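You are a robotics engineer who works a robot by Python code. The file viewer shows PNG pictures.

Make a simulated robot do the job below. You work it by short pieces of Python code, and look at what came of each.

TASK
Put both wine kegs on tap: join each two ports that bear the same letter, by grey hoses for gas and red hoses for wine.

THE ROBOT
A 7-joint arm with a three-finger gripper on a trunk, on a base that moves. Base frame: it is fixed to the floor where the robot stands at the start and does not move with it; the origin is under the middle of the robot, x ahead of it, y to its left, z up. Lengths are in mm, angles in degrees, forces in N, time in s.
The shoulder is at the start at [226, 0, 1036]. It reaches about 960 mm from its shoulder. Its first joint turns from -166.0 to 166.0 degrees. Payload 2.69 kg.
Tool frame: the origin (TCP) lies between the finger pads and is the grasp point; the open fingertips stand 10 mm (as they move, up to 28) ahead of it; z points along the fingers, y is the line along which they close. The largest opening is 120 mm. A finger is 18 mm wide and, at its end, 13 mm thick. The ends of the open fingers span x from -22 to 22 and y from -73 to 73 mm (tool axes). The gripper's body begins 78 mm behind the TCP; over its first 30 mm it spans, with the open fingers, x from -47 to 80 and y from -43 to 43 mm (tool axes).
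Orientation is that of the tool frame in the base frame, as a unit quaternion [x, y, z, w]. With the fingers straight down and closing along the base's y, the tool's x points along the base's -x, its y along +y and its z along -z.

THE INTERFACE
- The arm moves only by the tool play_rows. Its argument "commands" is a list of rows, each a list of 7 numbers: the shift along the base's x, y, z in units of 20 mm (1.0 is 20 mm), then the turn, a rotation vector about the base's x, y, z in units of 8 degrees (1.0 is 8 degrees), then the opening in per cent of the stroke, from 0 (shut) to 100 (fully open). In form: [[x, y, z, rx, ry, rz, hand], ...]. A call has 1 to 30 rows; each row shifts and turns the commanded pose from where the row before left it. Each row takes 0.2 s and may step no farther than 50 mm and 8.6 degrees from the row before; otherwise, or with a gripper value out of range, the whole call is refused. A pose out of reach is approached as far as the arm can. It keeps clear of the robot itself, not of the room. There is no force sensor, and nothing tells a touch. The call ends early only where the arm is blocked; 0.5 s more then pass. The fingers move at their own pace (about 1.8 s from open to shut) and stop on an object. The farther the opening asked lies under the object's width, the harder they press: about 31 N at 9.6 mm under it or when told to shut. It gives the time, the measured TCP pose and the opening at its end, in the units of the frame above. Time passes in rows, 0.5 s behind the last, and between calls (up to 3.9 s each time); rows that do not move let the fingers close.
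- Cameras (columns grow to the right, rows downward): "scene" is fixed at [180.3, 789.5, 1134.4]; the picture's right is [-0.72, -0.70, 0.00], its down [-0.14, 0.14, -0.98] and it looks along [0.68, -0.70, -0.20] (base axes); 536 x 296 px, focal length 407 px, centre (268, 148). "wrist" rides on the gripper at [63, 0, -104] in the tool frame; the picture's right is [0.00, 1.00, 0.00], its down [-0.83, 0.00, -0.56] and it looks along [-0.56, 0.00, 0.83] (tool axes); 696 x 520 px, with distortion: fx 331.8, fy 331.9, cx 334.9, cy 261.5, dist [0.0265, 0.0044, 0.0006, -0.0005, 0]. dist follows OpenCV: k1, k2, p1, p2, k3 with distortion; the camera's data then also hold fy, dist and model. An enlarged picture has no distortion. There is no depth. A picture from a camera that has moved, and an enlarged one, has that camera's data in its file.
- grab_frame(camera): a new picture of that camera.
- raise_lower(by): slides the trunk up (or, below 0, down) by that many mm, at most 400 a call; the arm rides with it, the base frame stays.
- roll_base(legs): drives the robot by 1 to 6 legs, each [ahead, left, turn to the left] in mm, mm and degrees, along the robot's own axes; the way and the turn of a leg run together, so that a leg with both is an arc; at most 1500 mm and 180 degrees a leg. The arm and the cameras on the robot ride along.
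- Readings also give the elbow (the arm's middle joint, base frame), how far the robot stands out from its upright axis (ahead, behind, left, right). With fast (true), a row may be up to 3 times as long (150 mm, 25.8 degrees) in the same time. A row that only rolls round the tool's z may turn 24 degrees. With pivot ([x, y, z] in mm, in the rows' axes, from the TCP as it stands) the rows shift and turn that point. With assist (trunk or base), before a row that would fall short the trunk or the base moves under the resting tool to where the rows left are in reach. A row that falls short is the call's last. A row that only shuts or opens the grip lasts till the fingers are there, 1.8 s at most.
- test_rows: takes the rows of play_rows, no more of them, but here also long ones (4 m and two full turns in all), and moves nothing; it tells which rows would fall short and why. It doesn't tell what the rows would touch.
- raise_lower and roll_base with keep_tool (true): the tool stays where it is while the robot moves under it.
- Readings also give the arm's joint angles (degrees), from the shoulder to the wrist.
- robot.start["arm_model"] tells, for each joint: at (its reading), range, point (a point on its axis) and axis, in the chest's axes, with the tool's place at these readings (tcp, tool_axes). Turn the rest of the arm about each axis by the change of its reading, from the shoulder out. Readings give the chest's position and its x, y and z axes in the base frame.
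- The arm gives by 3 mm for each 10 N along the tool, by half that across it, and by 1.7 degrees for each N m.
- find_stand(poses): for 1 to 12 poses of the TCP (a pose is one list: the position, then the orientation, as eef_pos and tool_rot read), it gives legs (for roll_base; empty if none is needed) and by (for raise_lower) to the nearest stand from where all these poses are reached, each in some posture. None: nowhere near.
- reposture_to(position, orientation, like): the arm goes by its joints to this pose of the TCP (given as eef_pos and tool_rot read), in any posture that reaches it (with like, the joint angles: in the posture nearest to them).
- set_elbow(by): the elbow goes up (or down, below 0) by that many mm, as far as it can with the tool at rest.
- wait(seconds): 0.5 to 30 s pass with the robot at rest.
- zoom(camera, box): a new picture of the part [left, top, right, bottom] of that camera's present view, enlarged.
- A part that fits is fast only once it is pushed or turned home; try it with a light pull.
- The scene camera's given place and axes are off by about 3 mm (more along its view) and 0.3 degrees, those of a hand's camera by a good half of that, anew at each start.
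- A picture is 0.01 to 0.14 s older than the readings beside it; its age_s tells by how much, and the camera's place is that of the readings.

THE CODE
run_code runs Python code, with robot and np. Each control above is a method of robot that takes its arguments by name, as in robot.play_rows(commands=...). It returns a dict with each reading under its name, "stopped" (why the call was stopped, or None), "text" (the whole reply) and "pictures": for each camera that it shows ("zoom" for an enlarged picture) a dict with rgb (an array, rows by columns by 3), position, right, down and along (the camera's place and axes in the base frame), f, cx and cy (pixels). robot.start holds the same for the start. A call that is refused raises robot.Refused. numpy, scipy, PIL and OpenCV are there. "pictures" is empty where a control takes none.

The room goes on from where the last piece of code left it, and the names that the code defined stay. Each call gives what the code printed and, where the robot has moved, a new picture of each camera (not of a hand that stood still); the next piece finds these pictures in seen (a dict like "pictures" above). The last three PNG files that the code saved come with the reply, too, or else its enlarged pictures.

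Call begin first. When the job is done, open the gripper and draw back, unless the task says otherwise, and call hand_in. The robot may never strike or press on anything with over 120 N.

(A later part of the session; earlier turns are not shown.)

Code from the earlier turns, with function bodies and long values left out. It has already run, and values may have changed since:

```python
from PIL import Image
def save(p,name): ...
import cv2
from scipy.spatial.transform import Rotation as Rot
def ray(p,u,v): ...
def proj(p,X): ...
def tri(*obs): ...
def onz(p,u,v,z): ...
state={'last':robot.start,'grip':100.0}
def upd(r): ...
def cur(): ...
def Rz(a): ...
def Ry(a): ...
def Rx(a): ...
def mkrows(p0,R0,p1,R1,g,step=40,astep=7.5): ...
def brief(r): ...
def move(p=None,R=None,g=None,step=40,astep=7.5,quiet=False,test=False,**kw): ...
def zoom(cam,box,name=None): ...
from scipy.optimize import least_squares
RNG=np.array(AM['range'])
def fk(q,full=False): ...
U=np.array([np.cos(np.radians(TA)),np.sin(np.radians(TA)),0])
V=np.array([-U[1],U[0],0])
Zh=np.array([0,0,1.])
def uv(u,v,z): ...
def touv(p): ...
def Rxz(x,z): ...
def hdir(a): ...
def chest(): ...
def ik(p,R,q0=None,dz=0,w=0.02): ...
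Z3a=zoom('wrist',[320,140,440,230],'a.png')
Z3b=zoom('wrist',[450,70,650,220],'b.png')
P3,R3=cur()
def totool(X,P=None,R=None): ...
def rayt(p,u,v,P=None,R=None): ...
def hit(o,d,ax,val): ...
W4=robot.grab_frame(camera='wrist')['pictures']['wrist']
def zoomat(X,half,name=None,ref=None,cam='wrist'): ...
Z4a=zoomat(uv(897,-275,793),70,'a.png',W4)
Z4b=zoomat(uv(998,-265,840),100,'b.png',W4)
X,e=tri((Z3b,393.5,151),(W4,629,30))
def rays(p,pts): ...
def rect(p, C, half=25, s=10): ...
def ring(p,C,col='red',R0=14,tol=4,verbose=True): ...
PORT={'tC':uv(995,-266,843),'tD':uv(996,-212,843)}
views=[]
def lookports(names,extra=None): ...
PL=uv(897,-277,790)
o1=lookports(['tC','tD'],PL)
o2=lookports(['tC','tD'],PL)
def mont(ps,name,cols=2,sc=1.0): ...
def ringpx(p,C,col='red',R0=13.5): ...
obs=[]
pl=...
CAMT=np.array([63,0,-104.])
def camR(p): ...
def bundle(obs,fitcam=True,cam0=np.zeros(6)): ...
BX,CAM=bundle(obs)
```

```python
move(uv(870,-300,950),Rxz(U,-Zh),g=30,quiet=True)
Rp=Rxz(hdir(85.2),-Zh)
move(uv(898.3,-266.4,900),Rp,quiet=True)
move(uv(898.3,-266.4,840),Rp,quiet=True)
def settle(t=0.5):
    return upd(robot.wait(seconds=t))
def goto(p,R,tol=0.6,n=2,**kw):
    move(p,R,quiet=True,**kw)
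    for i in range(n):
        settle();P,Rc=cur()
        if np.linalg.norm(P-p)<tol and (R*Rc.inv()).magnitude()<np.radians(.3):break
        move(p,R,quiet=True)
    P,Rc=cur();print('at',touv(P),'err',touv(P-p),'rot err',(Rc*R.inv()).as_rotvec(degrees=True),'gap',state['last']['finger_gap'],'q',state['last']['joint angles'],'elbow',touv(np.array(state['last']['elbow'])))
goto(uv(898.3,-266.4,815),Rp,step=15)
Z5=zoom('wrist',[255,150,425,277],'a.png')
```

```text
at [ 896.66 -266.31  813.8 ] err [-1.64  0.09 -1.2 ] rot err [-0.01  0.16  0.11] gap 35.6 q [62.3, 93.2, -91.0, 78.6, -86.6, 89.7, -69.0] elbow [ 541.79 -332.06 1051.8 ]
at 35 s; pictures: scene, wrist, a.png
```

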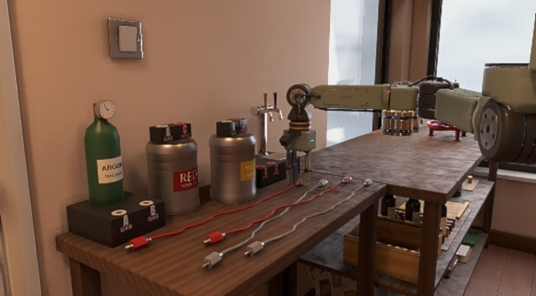

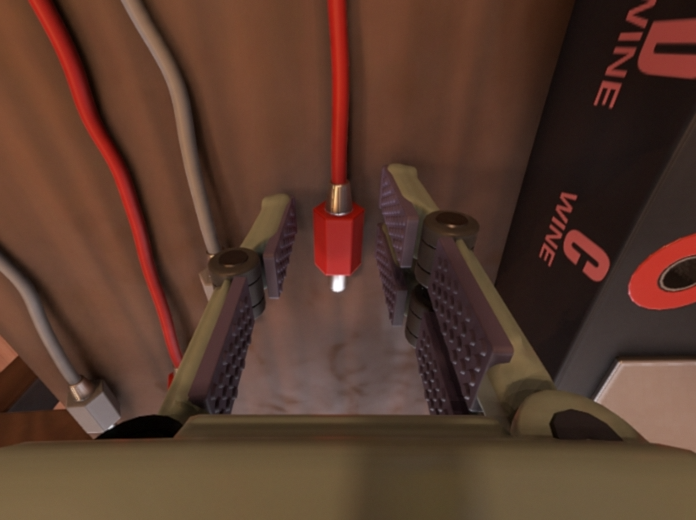

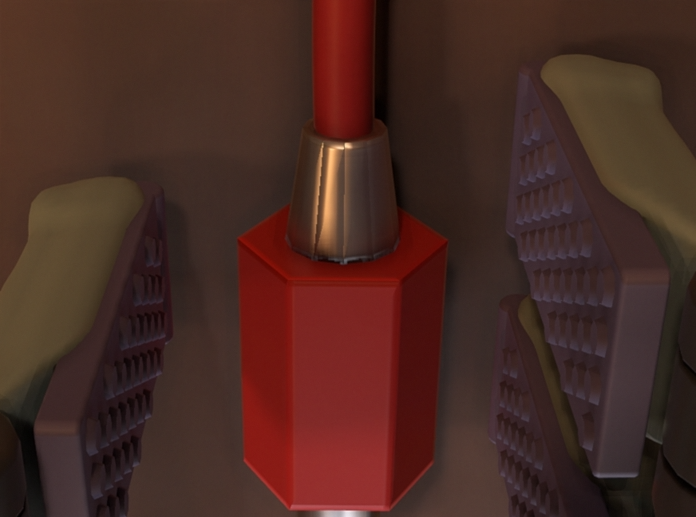

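```python
L=[]
for p,(P,R) in [(Z3a,(P3,R3)),(o1['w'],o1['pose']),(o2['w'],o2['pose']),(Z5,cur())]:
    L.append(np.r_[R.inv().apply(p['position']-P),R.inv().apply(p['along']),R.inv().apply(p['right'])])
with np.printoptions(precision=4):print(np.array(L))
ang=np.radians(33.7)
AT=np.array([[0,1,0],[-np.cos(ang),0,-np.sin(ang)],[-np.sin(ang),0,np.cos(ang)]]).T
def tcam(p):
    A2=AT@Rot.from_rotvec(CAM[3:],degrees=True).as_matrix()
    return dict(p,position=CAMT+AT@CAM[:3],right=A2[:,0],down=A2[:,1],along=A2[:,2])
def wcam(p):
    A=camR(p);A2=A@Rot.from_rotvec(CAM[3:],degrees=True).as_matrix()
    return dict(p,position=np.array(p['position'])+A@CAM[:3],right=A2[:,0],down=A2[:,1],along=A2[:,2])
# plug frame: origin centre of the body's front face, X toward the hose, vertices at angle k*60 from +Y toward -Z
def hexpt(k,x,Rr=11.0): return np.array([x,Rr*np.cos(np.radians(60*k)),-Rr*np.sin(np.radians(60*k))])
def fitplug(p,pts,x0=(-23,0,20,0,0,0),Lb=27.8):
    t=tcam(p)
    def res(x):
        R=Rot.from_rotvec(x[3:],degrees=True)
        return np.ravel([proj(t,x[:3]+R.apply(hexpt(k,Lb if e=='r' else 0)))-q for (k,e),q in pts.items()])
    s=least_squares(res,x0);print('front centre',s.x[:3],'rot',s.x[3:],'rms',np.sqrt(np.mean(s.fun**2)));return s.x
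fitplug(Z5,{(0,'r'):(448,241),(1,'r'):(399,281),(2,'r'):(289,281),(3,'r'):(238,239),(0,'f'):(434,463),(1,'f'):(388,510),(2,'f'):(292,510),(3,'f'):(245,462)})
t=tcam(Z5)
for n,q,y in [('up22',(524,66),17.8),('up4',(507,234),17.8),('lo-4',(502,298),17.8),('lo-22',(491,441),17.8),('s9',(161,184),-17.8),('s-9',(172,335),-17.8)]:
    o,d=ray(t,*q);print(n,hit(o,d,1,y),hit(o,d,2,26))
```

```text
[[  62.5014   -0.8065 -103.3625   -0.5553    0.0018    0.8316    0.0046
     1.        0.0009]
 [  63.1401    1.2311 -103.4342   -0.5574    0.003     0.8303    0.0047
     1.       -0.0004]
 [  64.1511   -1.7341 -104.7756   -0.5551    0.0014    0.8319    0.0051
     1.        0.0018]
 [  64.7396    1.1689 -105.1956   -0.5566    0.0037    0.8307    0.0059
     1.       -0.0005]]
front centre [-24.25   0.68  26.31] rot [-0.1  -0.64  0.46] rms 0.8270828125300289
up22 [23.33 17.8  22.59] [22.25 18.31 26.  ]
up4 [ 5.11 17.8  24.86] [ 4.6  17.97 26.  ]
lo-4 [-2.21 17.8  24.77] [-2.84 17.98 26.  ]
lo-22 [-20.09  17.8   24.4 ] [-21.13  18.04  26.  ]
s9 [  9.72 -17.8   27.03] [ 10.15 -17.67  26.  ]
s-9 [ -7.94 -17.8   27.18] [ -7.3  -17.65  26.  ]
at 35 s; pictures: none, as the robot has not moved
```

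```python
Lm=np.array(L).mean(0);al=Lm[3:6]/np.linalg.norm(Lm[3:6]);ri=Lm[6:9]-al*(al@Lm[6:9]);ri/=np.linalg.norm(ri)
AT=np.array([ri,np.cross(al,ri),al]).T
def rel(d=(0,0,0),rv=(0,0,0),g=None,step=20,astep=7,hold=0,quiet=False,**kw):
    d=np.array(d,float);rv=np.array(rv,float)
    if g is None:g=state['grip']
    state['grip']=g
    n=int(max(1,np.ceil(np.linalg.norm(d)/step),np.ceil(np.linalg.norm(rv)/astep)))
    rows=[list(d/n/20)+list(rv/n/8)+[g]]*n+[[0,0,0,0,0,0,g]]*hold
    r=upd(robot.play_rows(commands=rows,**kw))
    if not quiet or r['stopped']:print('at',touv(cur()[0]),'gap',r['finger_gap'],'stopped',r['stopped'])
    return r
def relt(d,**kw): return rel(cur()[1].apply(d),**kw)
relt([-2.2,0.5,6.5],step=4,hold=1)
rel(g=22,hold=1)
rel(g=0,hold=3)
Z6=zoom('wrist',[255,175,425,302],'a.png')
```

```text
at [ 896.43 -268.19  807.7 ] gap 35.6 stopped None
at [ 896.14 -268.14  807.5 ] gap 25.8 stopped None
at [ 895.96 -268.01  807.3 ] gap 21.4 stopped None
at 38 s; pictures: scene, wrist, a.png
```

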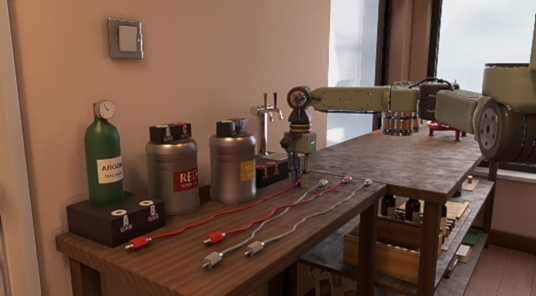

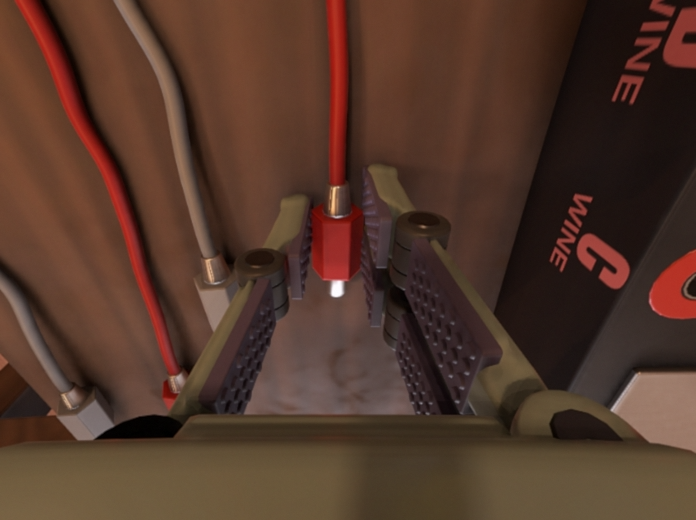

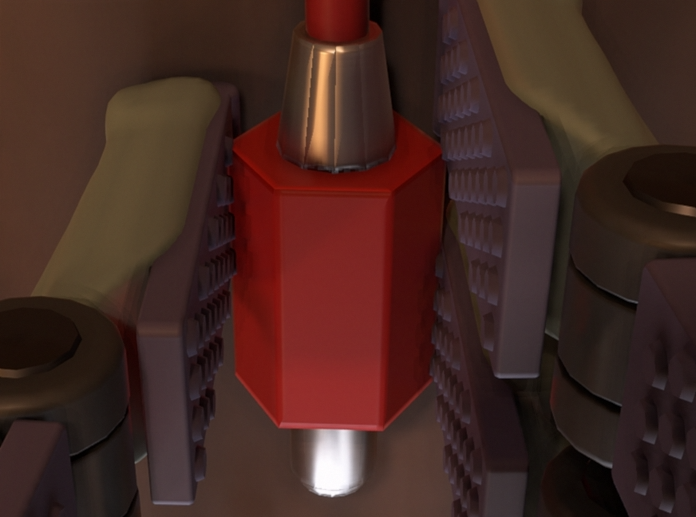

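```python
fitplug(Z6,{(0,'r'):(445,149),(1,'r'):(389,193),(2,'r'):(279,192),(3,'r'):(232,146),(0,'f'):(432,380),(1,'f'):(383,429),(2,'f'):(282,428),(3,'f'):(235,376)})
rel([0,0,30],step=10)
move(uv(890,-235,920),step=25)
RI=Rxz(Zh,U)
move(uv(900,-215,930),RI,test=True)
r=move(uv(900,-215,930),RI,astep=6)
settle();print(touv(np.array(r['elbow'])))
```

```text
front centre [-23.29   0.41  20.98] rot [-1.73 -1.02  0.09] rms 1.7723119863004406
at [ 898.34 -268.32  839.4 ] gap 21.4 stopped None
pos [916.1, -79.4, 918.6] rot [0.674, 0.738, -0.001, 0.0] gap 21.4 q [61.6, 101.3, -84.7, 80.6, -79.7, 97.0, -65.1] elbow [589.2, -226.4, 1104.4] stopped None
every row is in reach
pos [923.4, -60.2, 930.9] rot [0.705, 0.056, 0.705, -0.06] gap 21.4 q [94.7, 33.7, -77.5, 127.3, -153.3, 37.9, 13.0] elbow [398.5, -174.7, 731.6] stopped None
[ 362.95 -239.98  731.6 ]
at 45 s; pictures: scene, wrist
```

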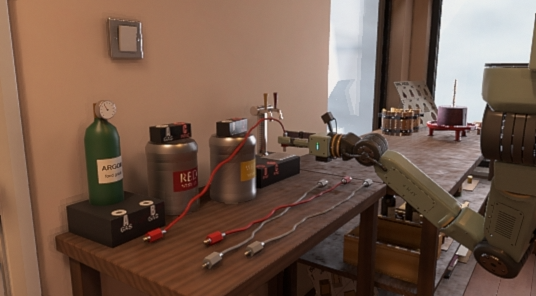

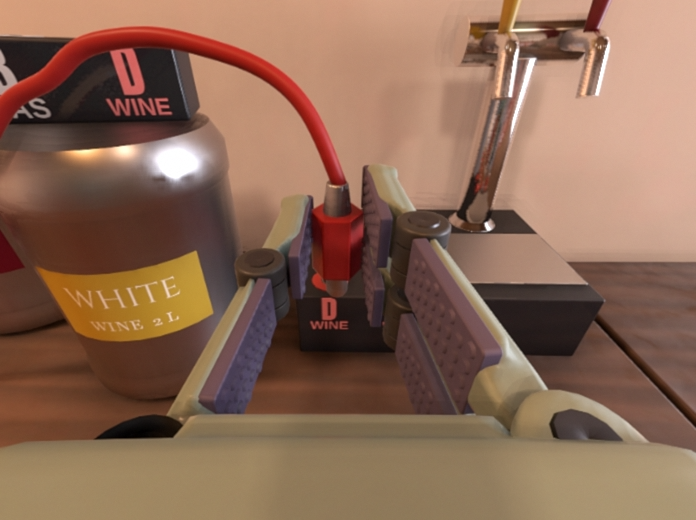

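```python
r=upd(robot.set_elbow(by=220));print(r['text'])
print(touv(np.array(r['elbow'])))
```

```text
time_s: 46.2
eef_pos: [923.5, -60.5, 931.1]
tool_rot: [0.705, 0.056, 0.704, -0.06]
finger_gap: 21.4
joint angles: [97.6, 46.8, -86.3, 127.3, -164.2, 33.1, 34.4]
elbow: [390.0, -234.7, 785.2]
out of reach, approached as far as the arm can: row 1
trunk travel left (down, up): [-607.0, 6.0]
robot x, y, heading: [119.5, -11.4, 10.0]
stands out: [811.0, 306.0, 306.0, 342.0]
chest position: [245.4, 10.1, 1031.3]
chest axes: [[0.9851, 0.1717, 0.0001], [-0.1717, 0.9851, 0.0001], [-0.0001, -0.0001, 1.0]]
[ 344.36 -297.66  785.2 ]
at 46 s; pictures: scene, wrist
```

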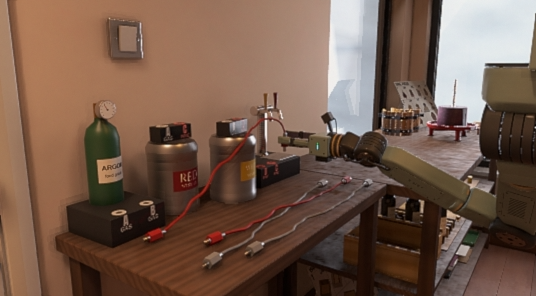

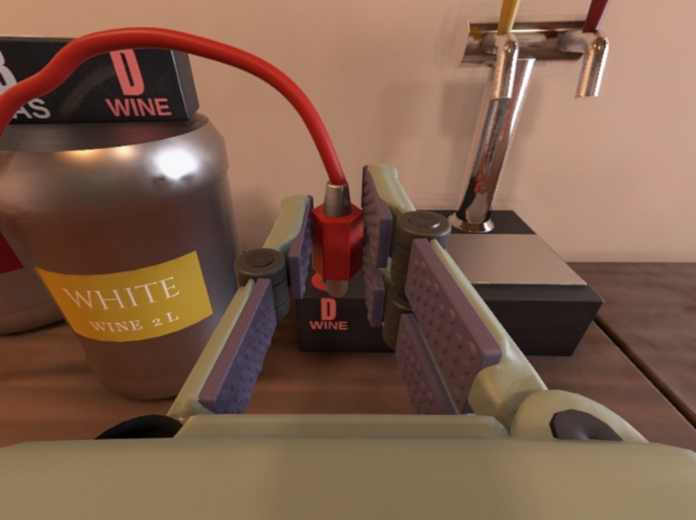

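```python
def ik2(p,R,ez,q0,dc=(0,0,0)):
    c,A=chest();c=c+np.array(dc)
    pl=A.T@(np.array(p)-c);Rl=A.T@R.as_matrix()
    q0=np.clip(q0,RNG[:,0]+1,RNG[:,1]-1)
    def f(q):
        a,B,pts=fk(q,True);return np.r_[a-pl,Rot.from_matrix(B@Rl.T).as_rotvec(degrees=True)*4,0.02*(pts[3][2]+c[2]-ez)]
    s=least_squares(f,q0,bounds=(RNG[:,0],RNG[:,1]))
    pts=fk(s.x,True)[2]@A.T+c
    return s.x,np.linalg.norm(f(s.x)[:6]),pts
def clear(pts):
    m=1e9
    for a,b in [(pts[1],pts[3]),(pts[3],pts[4]),(pts[4],pts[5])]:
        for t in np.linspace(0,1,30):
            x=touv(a+(b-a)*t);m=min(m,np.hypot(max(0,697-x[0]),max(0,x[2]-780)))
    return round(m)
with np.printoptions(precision=0):
  for yaw in (0,-20,20):
    for ez in (720,800,880,960,1040):
        R=Rxz(Zh,hdir(yaw));q,e,pts=ik2(PORT['tD']*[1,1,0]+[0,0,861]-20*hdir(yaw),R,ez,np.array(state['last']['joint angles']))
        print(yaw,ez,q,round(e,1),touv(pts[3]),touv(pts[5]),clear(pts))
print(clear(fk(state['last']['joint angles'],True)[2]@chest()[1].T+chest()[0]))
```

```text
0 720 [  80.   28.  -69.  111. -154.   28.    3.] 0.0 [ 408. -204.  720.] [ 741. -212.  861.] 51
0 800 [  84.   36.  -79.  111. -164.   25.   21.] 0.1 [ 399. -247.  746.] [ 741. -212.  861.] 57
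0 880 [  85.   37.  -79.  111. -164.   25.   21.] 0.1 [ 399. -247.  746.] [ 741. -212.  861.] 57
0 960 [  85.   37.  -79.  111. -164.   25.   21.] 0.2 [ 399. -247.  746.] [ 741. -212.  861.] 58
0 1040 [  85.   37.  -79.  111. -164.   25.   22.] 0.3 [ 399. -248.  747.] [ 741. -212.  861.] 58
-20 720 [ -51.   40.   85.  113. -164.   36.  -53.] 0.1 [518. 127. 757.] [ 756. -125.  861.] 39
-20 800 [ -51.   50.   92.  113. -158.   40.  -69.] 0.0 [543. 162. 800.] [ 756. -125.  861.] 50
-20 880 [ -49.   66.  101.  113. -153.   47.  -91.] 0.0 [584. 193. 880.] [ 756. -125.  861.] 81
-20 960 [ -45.   81.  110.  113. -152.   53. -108.] 0.0 [617. 194. 960.] [ 756. -125.  861.] 81
-20 1040 [ -38.   94.  120.  113. -153.   60. -124.] 0.0 [ 644.  169. 1040.] [ 756. -125.  861.] 81
20 720 [  65.   26.  -41.   99. -102.   46.  -49.] 0.0 [ 442. -187.  720.] [ 756. -299.  861.] 42
20 800 [ 86.  49. -80.  99. -81.  20. -47.] 0.0 [ 399. -304.  800.] [ 756. -299.  861.] 65
20 880 [ 86.  66. -95.  99. -18.   6. -96.] 0.0 [ 399. -355.  880.] [ 756. -299.  861.] 81
20 960 [  84.   78. -105.   99.   67.   12. -172.] 0.0 [ 413. -376.  947.] [ 756. -299.  861.] 81
20 1040 [  84.   78. -105.   99.   67.   13. -172.] 0.2 [ 413. -377.  948.] [ 756. -300.  861.] 81
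148
at 46 s; pictures: none, as the robot has not moved
```

```python
with np.printoptions(precision=0):
  for yaw,du,dv in [(30,0,0),(20,0,100),(10,-50,150),(0,-50,200),(0,-100,100)]:
    q=np.array([80,50,-80,100,-90,30,-40.])
    for ez in (760,820,880,940):
        R=Rxz(Zh,hdir(yaw));q,e,pts=ik2(PORT['tD']*[1,1,0]+[0,0,861]-20*hdir(yaw),R,ez,q,uv(du,dv,0))
        print(yaw,du,dv,ez,q,round(e,1),touv(pts[3]),touv(pts[5]),clear(pts))
```

```text
30 0 0 760 [ 74.  38. -55.  91. -79.  46. -60.] 0.0 [ 439. -251.  760.] [ 775. -340.  861.] 47
30 0 0 820 [ 83.  53. -78.  91. -55.  31. -70.] 0.0 [ 416. -316.  820.] [ 775. -340.  861.] 66
30 0 0 880 [ 84.  65. -91.  91. -23.  23. -92.] 0.0 [ 414. -353.  880.] [ 775. -340.  861.] 81
30 0 0 940 [  83.   76. -102.   91.   16.   22. -121.] 0.0 [ 423. -372.  940.] [ 775. -340.  861.] 81
20 0 100 760 [ 72.  37. -45.  85. -84.  47. -60.] 0.0 [ 443. -149.  760.] [ 756. -299.  861.] 52
20 0 100 820 [ 84.  52. -73.  85. -57.  30. -70.] 0.0 [ 406. -219.  820.] [ 756. -299.  861.] 69
20 0 100 880 [ 87.  65. -88.  85. -23.  22. -92.] 0.0 [ 397. -256.  880.] [ 756. -299.  861.] 81
20 0 100 940 [  86.   76. -101.   85.   18.   21. -123.] 0.0 [ 404. -276.  940.] [ 756. -299.  861.] 81
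10 -50 150 760 [  43.   36.   -5.   76. -105.   51.  -62.] 0.0 [471. -43. 760.] [ 744. -256.  861.] 51
10 -50 150 820 [ 75.  52. -64.  76. -68.  24. -64.] 0.0 [ 399. -156.  820.] [ 744. -256.  861.] 71
10 -50 150 880 [ 79.  65. -84.  76. -24.  15. -92.] 0.0 [ 388. -196.  880.] [ 744. -256.  861.] 81
10 -50 150 940 [  79.   76.  -99.   76.   35.   16. -138.] 0.0 [ 394. -217.  940.] [ 744. -256.  861.] 81
0 -50 200 760 [  40.   36.    0.   76. -114.   45.  -58.] 0.0 [476.  13. 760.] [ 741. -212.  861.] 52
0 -50 200 820 [ 76.  52. -64.  76. -82.  17. -51.] 0.0 [ 397. -106.  820.] [ 741. -212.  861.] 71
0 -50 200 880 [ 80.  65. -84.  76. -20.   5. -96.] 0.0 [ 385. -147.  880.] [ 741. -212.  861.] 81
0 -50 200 940 [  80.   76.  -98.   76.   70.   11. -172.] 0.0 [ 390. -168.  938.] [ 741. -212.  861.] 81
0 -100 100 760 [  50.   37.  -32.   80. -122.   27.  -36.] 0.0 [ 411. -103.  760.] [ 741. -212.  861.] 58
0 -100 100 820 [  68.   52.  -69.   80. -136.   10.    4.] 0.0 [ 382. -191.  820.] [ 741. -212.  861.] 72
0 -100 100 880 [  71.   58.  -77.   80. -164.    7.   40.] 0.0 [ 379. -212.  847.] [ 741. -212.  861.] 77
0 -100 100 940 [  71.   58.  -77.   80. -164.    7.   40.] 0.1 [ 379. -212.  847.] [ 741. -212.  861.] 77
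at 46 s; pictures: none, as the robot has not moved
```

```python
RI=Rxz(Zh,hdir(30))
r=move(uv(925,-245,925),RI,astep=6,step=20)
r=upd(robot.set_elbow(by=880-r['elbow'][2]));brief(r)
def armpts(): return fk(state['last']['joint angles'],True)[2]@chest()[1].T+chest()[0]
print(clear(armpts()))
settle()
Z7=zoom('wrist',[255,175,425,302],'a.png')
```

```text
pos [954.8, -83.4, 925.1] rot [0.665, 0.24, 0.664, -0.243] gap 21.4 q [88.2, 96.5, -111.3, 100.7, -130.2, -29.0, 39.4] elbow [447.7, -315.6, 1057.8] stopped None
pos [954.3, -82.6, 924.0] rot [0.665, 0.24, 0.664, -0.242] gap 21.4 q [90.4, 92.8, -105.4, 101.6, -142.4, -24.5, 49.6] elbow [434.0, -323.0, 1019.8] stopped None
144
at 50 s; pictures: scene, wrist, a.png
```

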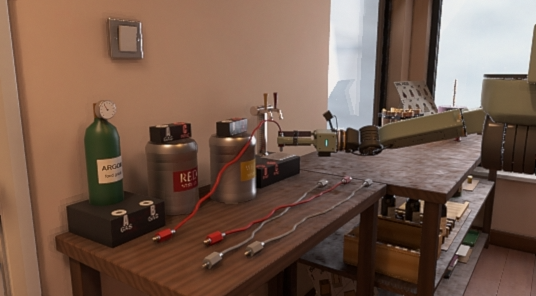

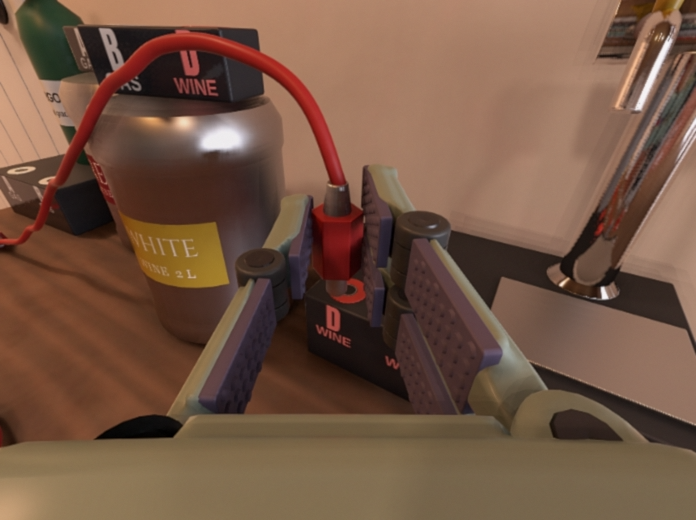

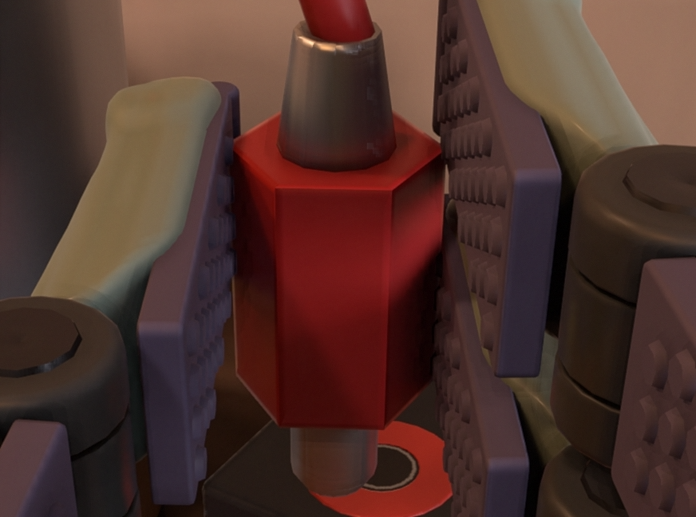

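```python
PORT['tC']=BX['tC'];PORT['tD']=BX['tD']
pf=fitplug(Z7,{(0,'r'):(445,148),(1,'r'):(391,189),(2,'r'):(276,188),(3,'r'):(233,144),(0,'f'):(433,378),(1,'f'):(385,428),(2,'f'):(282,426),(3,'f'):(236,374)})
FC=np.array([-23.3,0.4,20.7])
tgt=PORT['tD']+[0,0,45]-RI.apply(FC)
move(tgt+[0,0,20],RI,step=15,quiet=True)
r=move(tgt,RI,step=10);settle()
def portview(n,col='red',name='a.png',half=75):
    w=robot.grab_frame(camera='wrist')['pictures']['wrist']
    z=zoomat(PORT[n],half,name,w);return z
Z8=portview('tD')
def port_in_tool(z,n,col='red',R0=14.0,guess=None):
    p=wcam(z);C=PORT[n] if guess is None else onz(p,*guess,PORT[n][2])
    C,Rr=ring(p,C,col,R0)
    px=proj(p,C);t=tcam(z);o,d=ray(t,*px);dist=np.linalg.norm(C-p['position'])
    print('tool (by height)',o+d*dist,'(by size)',o+d*dist*R0/Rr,'px',px)
    return C,px
C8,px8=port_in_tool(Z8,'tD')
```

```text
front centre [-22.98   0.54  20.81] rot [-2.2  -1.35 -0.1 ] rms 1.40937558310184
pos [1003.7, -52.6, 907.4] rot [0.664, 0.241, 0.664, -0.244] gap 21.4 q [81.1, 91.3, -106.7, 93.9, -137.4, -24.1, 45.1] elbow [491.8, -302.9, 1010.1] stopped None
ring [1002.26 -209.77  837.79] R 14.1 n 90 res 0.045
tool (by height) [-69.25   0.46  25.29] (by size) [-68.3    0.44  24.37] px [347.91 243.04]
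at 52 s; pictures: scene, wrist, a.png
```

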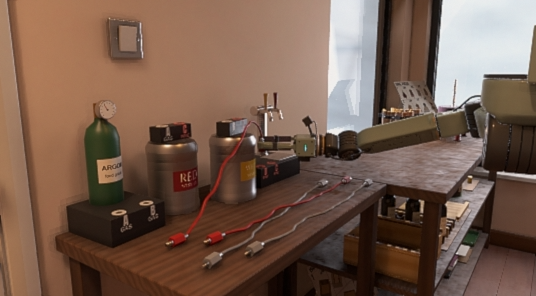

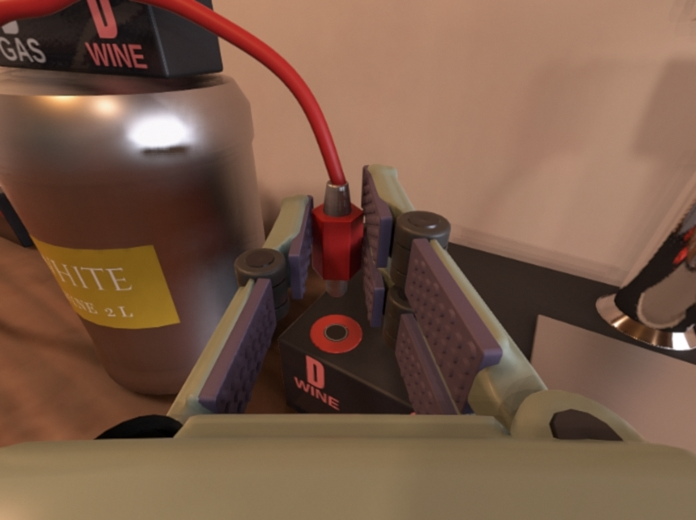

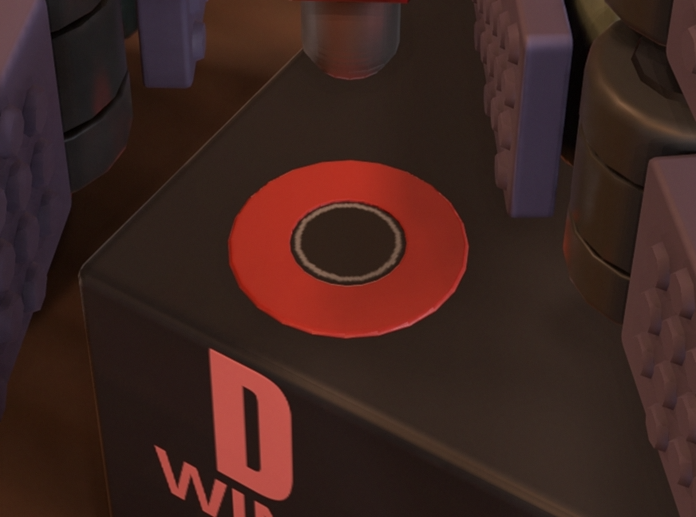

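```python
t=tcam(Z8);print('tip',hit(*ray(t,349,79),2,20.6-3.7))
relt([-24,-0.1,2.9],step=8,hold=1)
Z9=zoom('wrist',[275,245,400,338],'a.png')
C9,px9=port_in_tool(Z9,'tD',R0=13.92)
S9=zoomat(PORT['tD']+[0,0,15],44,'b.png',cam='scene')
print(clear(armpts()))
```

```text
tip [-37.24   0.3   16.9 ]
at [ 982.52 -222.18  881.9 ] gap 21.4 stopped None
ring [1003.95 -208.87  837.79] R 14.32 n 78 res 0.046
tool (by height) [-46.08   0.33  23.83] (by size) [-43.02   0.29  20.27] px [339.83 315.76]
103
at 53 s; pictures: scene, wrist, a.png, b.png
```

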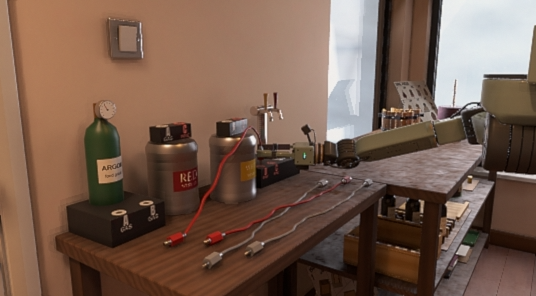

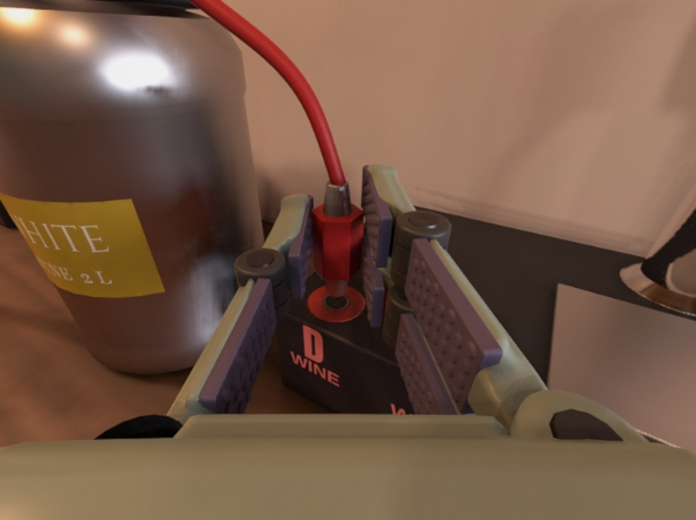

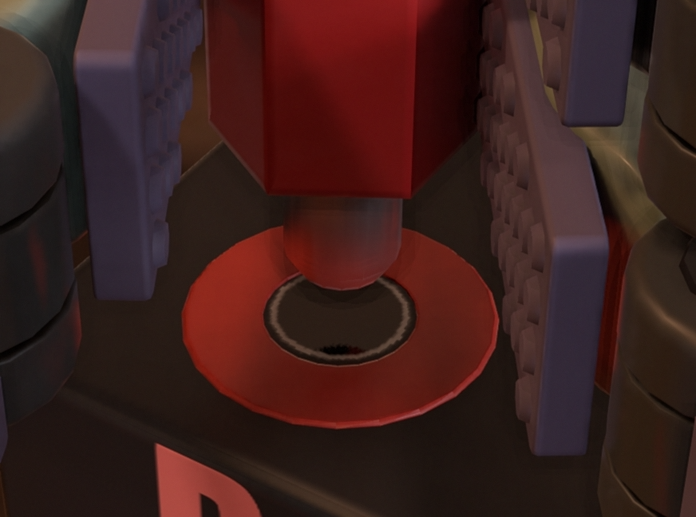

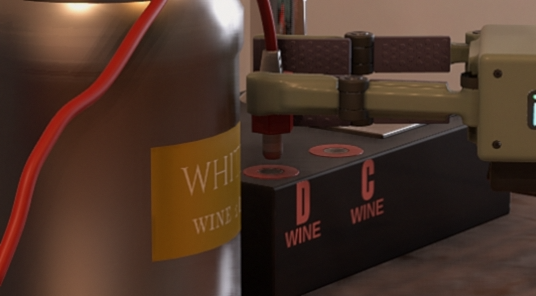

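```python
relt([-12,-0.05,0.1],step=3,hold=1)
Z10=zoom('wrist',[275,225,400,318],'a.png')
C9,px9=port_in_tool(Z10,'tD',R0=14.2)
S9=zoomat(PORT['tD']+[0,0,15],44,'b.png',cam='scene')
```

```text
at [ 983.66 -222.07  870.6 ] gap 21.4 stopped None
ring [1002.55 -209.42  837.79] R 14.36 n 56 res 0.044
tool (by height) [-35.5    0.42  23.4 ] (by size) [-34.42   0.4   22.  ] px [341.8  337.33]
at 55 s; pictures: scene, wrist, a.png, b.png
```

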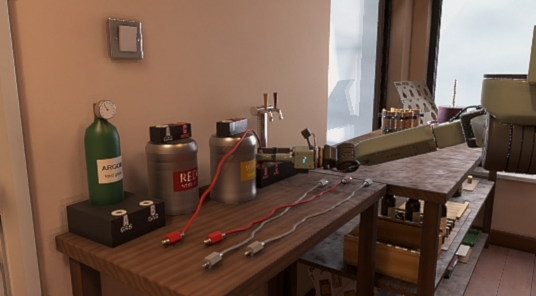

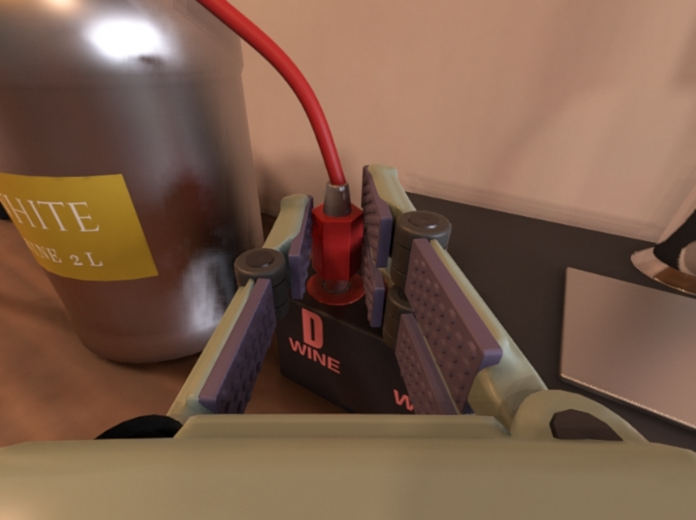

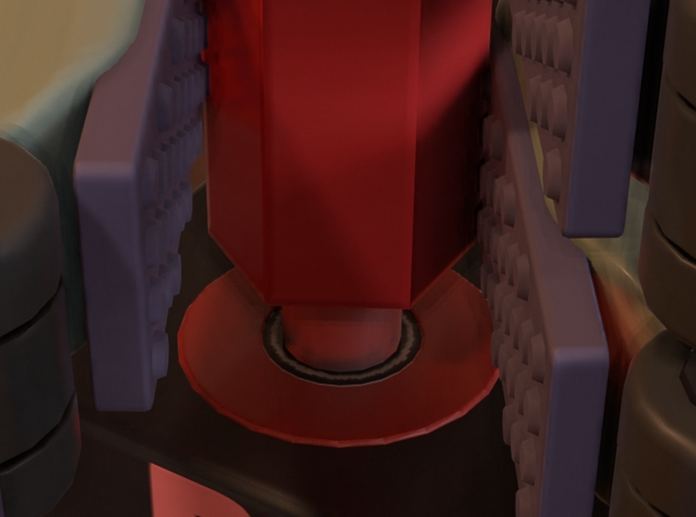

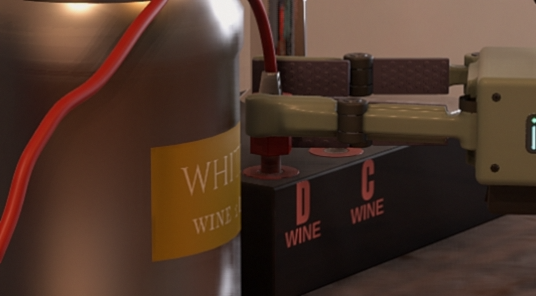

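```python
relt([-10.5,0,0],step=2.5,hold=2)
Z11=zoom('wrist',[275,205,400,298],'a.png')
try: C9,px9=port_in_tool(Z11,'tD',R0=14.3)
except Exception as e: print(e)
S9=zoomat(PORT['tD']+[0,0,15],44,'b.png',cam='scene')
brief(state['last'])
```

```text
at [ 984.06 -220.31  866.5 ] gap 21.4 stopped None
ring [1003.14 -207.98  837.79] R 14.09 n 53 res 0.059
tool (by height) [-28.1    0.32  21.41] (by size) [-29.49   0.34  23.31] px [341.4  393.19]
pos [1007.2, -49.6, 866.5] rot [0.661, 0.24, 0.668, -0.244] gap 21.4 q [79.6, 86.7, -108.8, 90.8, -138.0, -26.2, 41.6] elbow [501.8, -298.1, 979.9] stopped None
at 56 s; pictures: scene, wrist, a.png, b.png
```

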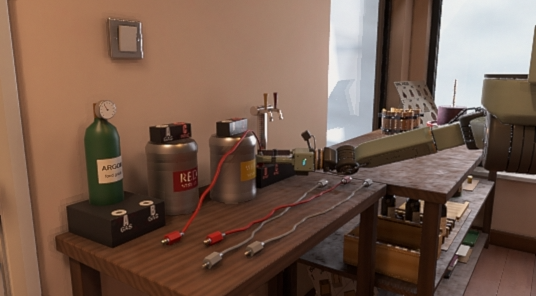

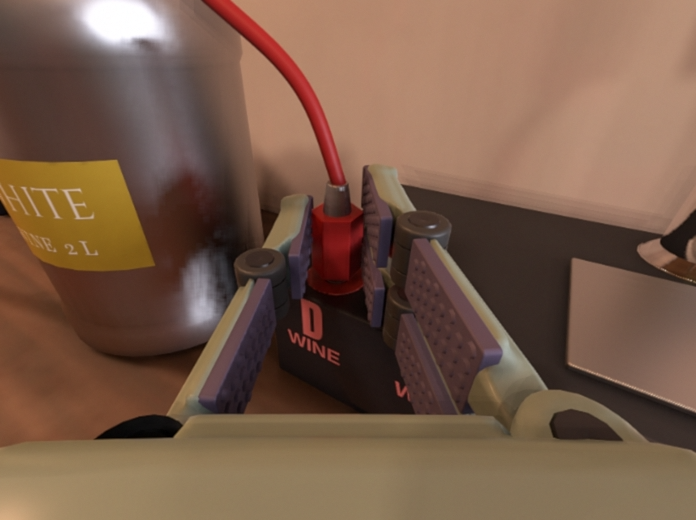

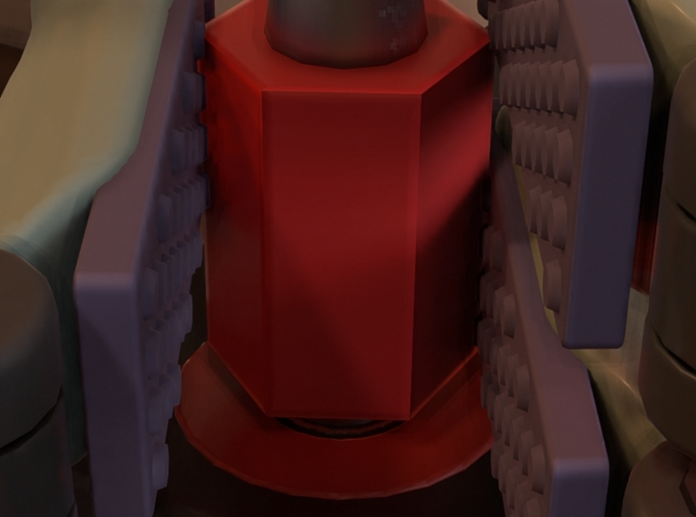

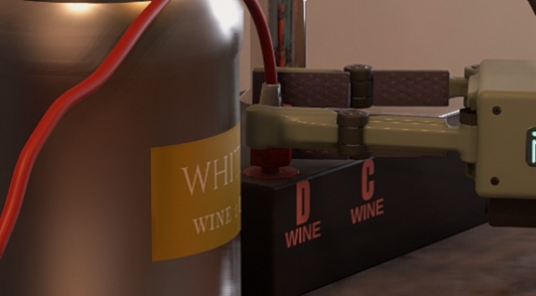

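```python
def gapcheck(n,col='red',name='a.png',zc=20.6):
    z=zoom('wrist',[275,205,400,298],name)
    t=tcam(z);im=np.asarray(z['rgb']).astype(float)
    return z
rel([0,0,-3],step=1.5,hold=2)
Z12=gapcheck('tD')
S9=zoomat(PORT['tD']+[0,0,15],44,'b.png',cam='scene')
brief(state['last'])
```

```text
at [ 983.72 -222.89  863.  ] gap 21.4 stopped None
pos [1007.3, -52.2, 863.0] rot [0.661, 0.242, 0.667, -0.245] gap 21.4 q [79.6, 86.3, -109.0, 90.6, -138.1, -26.3, 41.2] elbow [499.8, -298.6, 976.5] stopped None
at 57 s; pictures: scene, wrist, a.png, b.png
```

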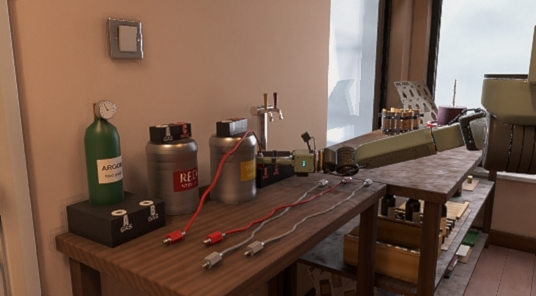

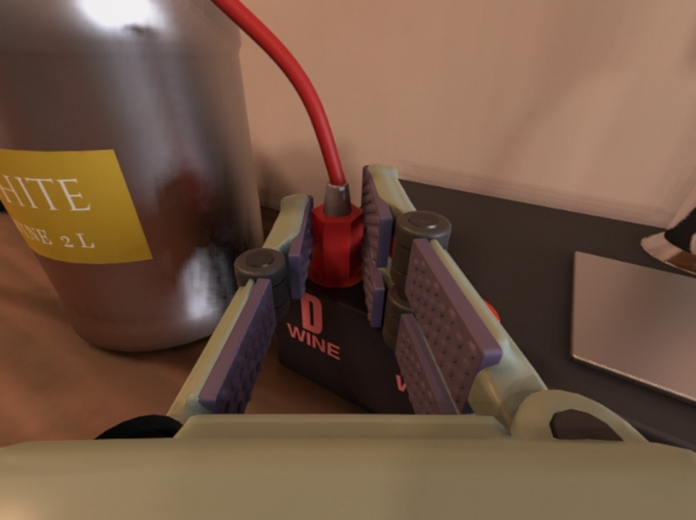

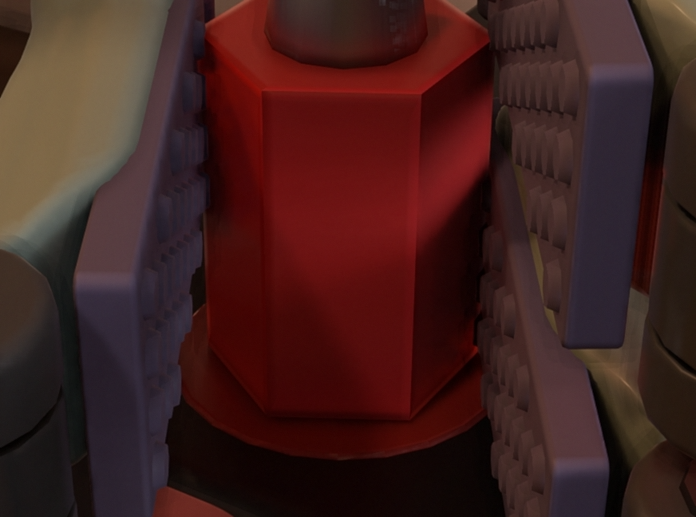

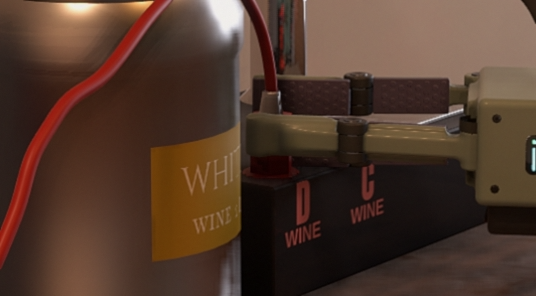

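```python
def ringedge(z,zc=20.6,col=342,R=13.92,r0=425):
    im=np.asarray(z['rgb']).astype(float)[:,col-12:col+13].mean(1);f=im[:,0]
    g=f[r0:-4]-f[r0+4:];k=int(np.argmax(g))+r0+2
    x=hit(*ray(tcam(z),col,k),2,zc-R)[0];print('ring edge row',k,'port x',round(x,2));return x
ringedge(Z11);ringedge(Z12)
rel([0,0,-2],step=1,hold=2);Z13=gapcheck('tD');ringedge(Z13);brief(state['last'])
rel([0,0,6.5],step=1.5,hold=2);Z14=gapcheck('tD',name='b.png');ringedge(Z14);brief(state['last'])
```

```text
ring edge row 499 port x -27.44
ring edge row 459 port x -23.51
at [ 983.72 -222.89  862.9 ] gap 21.4 stopped None
ring edge row 459 port x -23.51
pos [1007.3, -52.2, 862.9] rot [0.66, 0.241, 0.668, -0.243] gap 21.4 q [79.5, 86.3, -109.0, 90.5, -138.1, -26.4, 41.2] elbow [499.8, -298.6, 976.5] stopped None
at [ 984.05 -222.74  863.1 ] gap 21.4 stopped None
ring edge row 460 port x -23.61
pos [1007.6, -52.0, 863.1] rot [0.664, 0.241, 0.664, -0.244] gap 21.4 q [79.6, 86.9, -109.1, 90.9, -137.9, -25.8, 41.4] elbow [500.7, -297.6, 980.7] stopped None
at 60 s; pictures: scene, wrist, a.png, b.png
```

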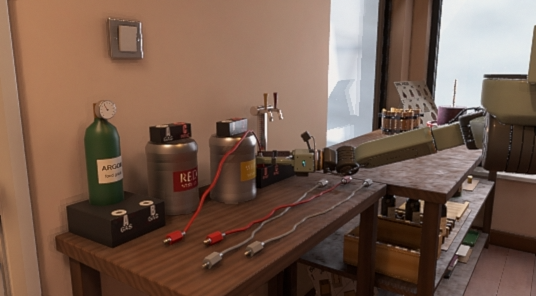

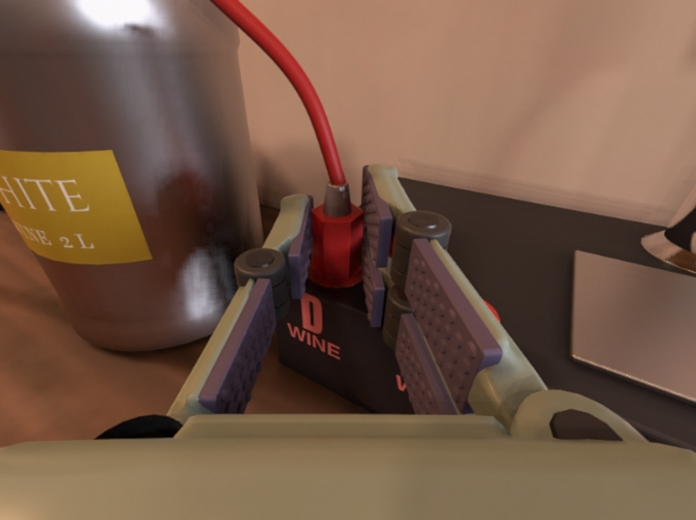

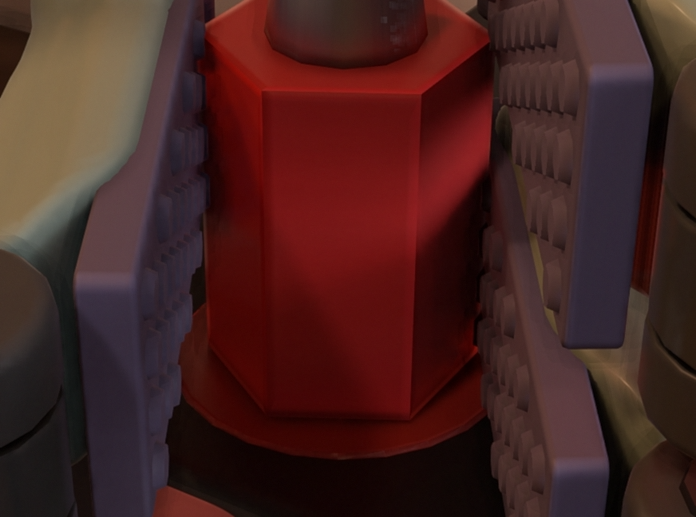

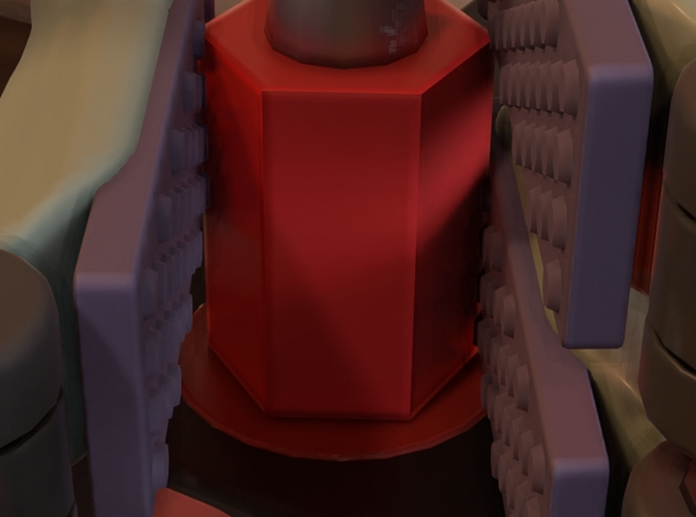

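```python
rel([0,0,2.0],step=1,hold=2);Z15=gapcheck('tD');ringedge(Z15);brief(state['last'])
```

```text
at [ 984.14 -222.76  863.1 ] gap 21.4 stopped None
ring edge row 461 port x -23.71
pos [1007.7, -52.0, 863.1] rot [0.665, 0.242, 0.663, -0.244] gap 21.4 q [79.5, 87.2, -109.3, 90.9, -137.8, -25.9, 41.8] elbow [499.9, -298.5, 982.6] stopped None
at 61 s; pictures: scene, wrist, a.png
```

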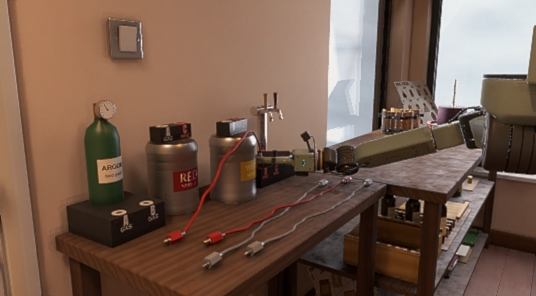

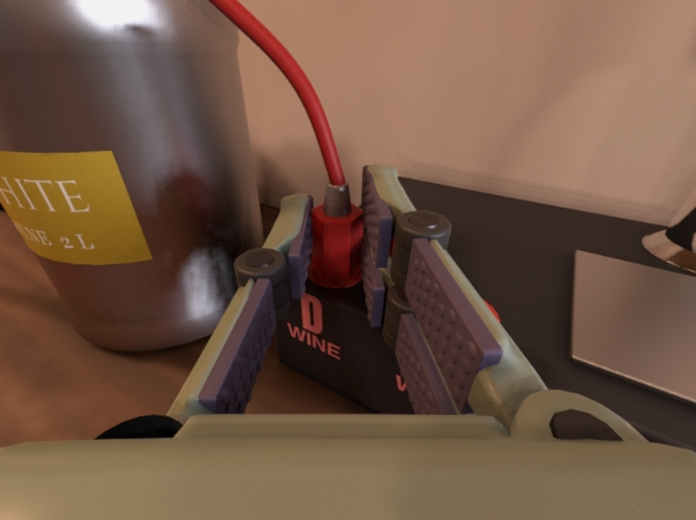

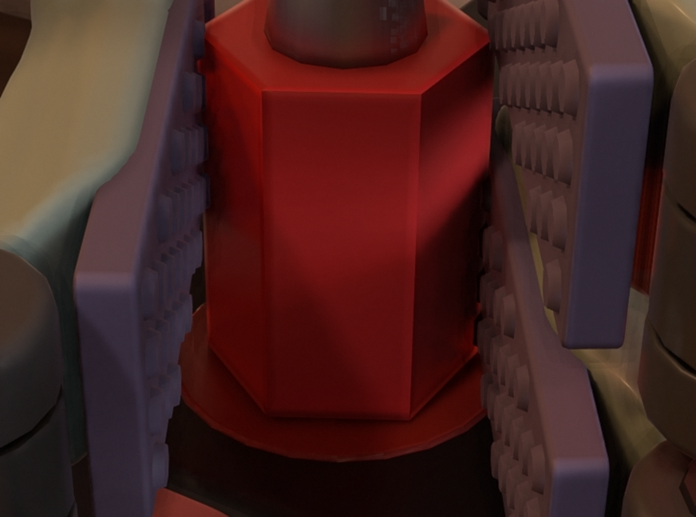

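```python
rel([0,0,-2.5],step=1.5,hold=1)
rel(g=32,hold=2)
relt([4,0,-45],step=12)
Z16=zoomat(PORT['tD']+[0,0,20],75,'a.png')
relt([50,0,-50],step=20)
move(uv(850,-200,980),Rxz(Zh,hdir(0)),quiet=True)
brief(state['last'])
move(uv(830,50,1000),Rxz(-V,-Zh),test=True)
```

```text
at [ 984.03 -222.84  863.1 ] gap 21.4 stopped None
at [ 983.02 -221.04  862.2 ] gap 37.8 stopped None
at [ 944.81 -244.28  865.7 ] gap 38.3 stopped None
at [ 901.74 -269.21  917.2 ] gap 38.3 stopped None
pos [872.1, -53.6, 978.6] rot [0.704, 0.062, 0.705, -0.058] gap 38.3 q [100.6, 48.6, -81.2, 138.4, -156.8, 42.7, 32.6] elbow [375.9, -246.2, 789.9] stopped None
every row is in reach
at 67 s; pictures: scene, wrist, a.png
```

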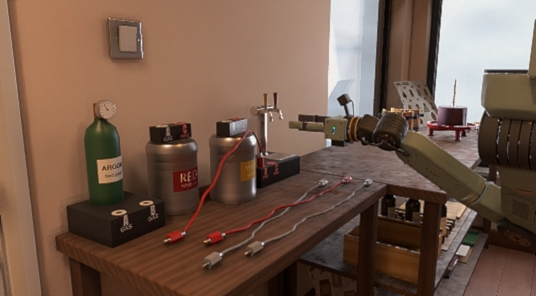

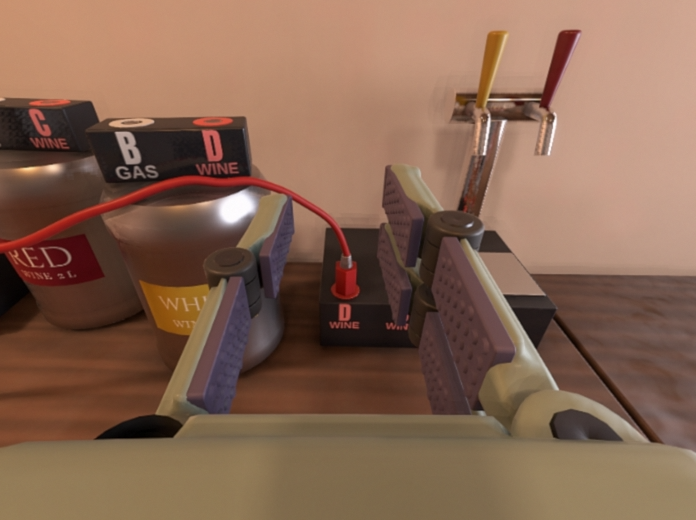

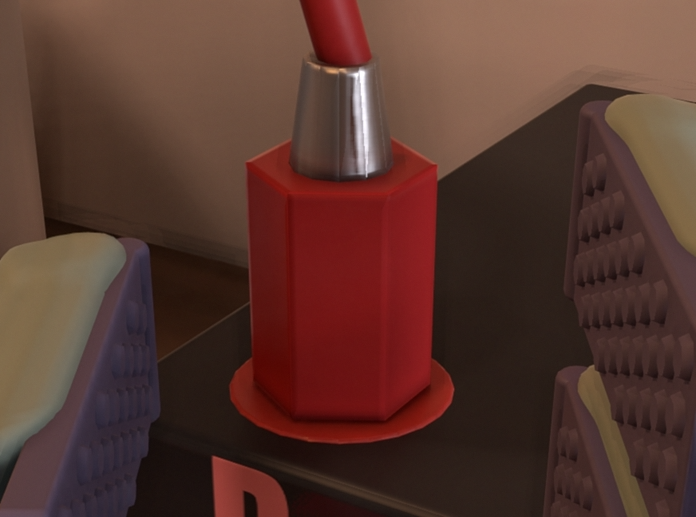

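```python
E=onz(seen['scene'],173,237,790);print(touv(E))
move(uv(820,0,1010),Rxz(U,-Zh),quiet=True)
r=move(E*[1,1,0]+[0,0,920]+uv(-10,-10,0),Rxz(hdir(-75),-Zh));settle()
Wa=robot.grab_frame(camera='wrist')['pictures']['wrist']
Za=zoomat(E,70,'a.png',Wa)
Sa=zoomat(E,44,'b.png',cam='scene')
```

```text
[916.83 212.09 790.  ]
pos [861.1, 352.3, 919.7] rot [0.843, -0.538, -0.002, 0.0] gap 38.3 q [14.6, 107.0, -93.5, 72.1, -72.5, 91.8, 132.2] elbow [689.0, 34.0, 1130.6] stopped None
at 73 s; pictures: scene, wrist, a.png, b.png
```

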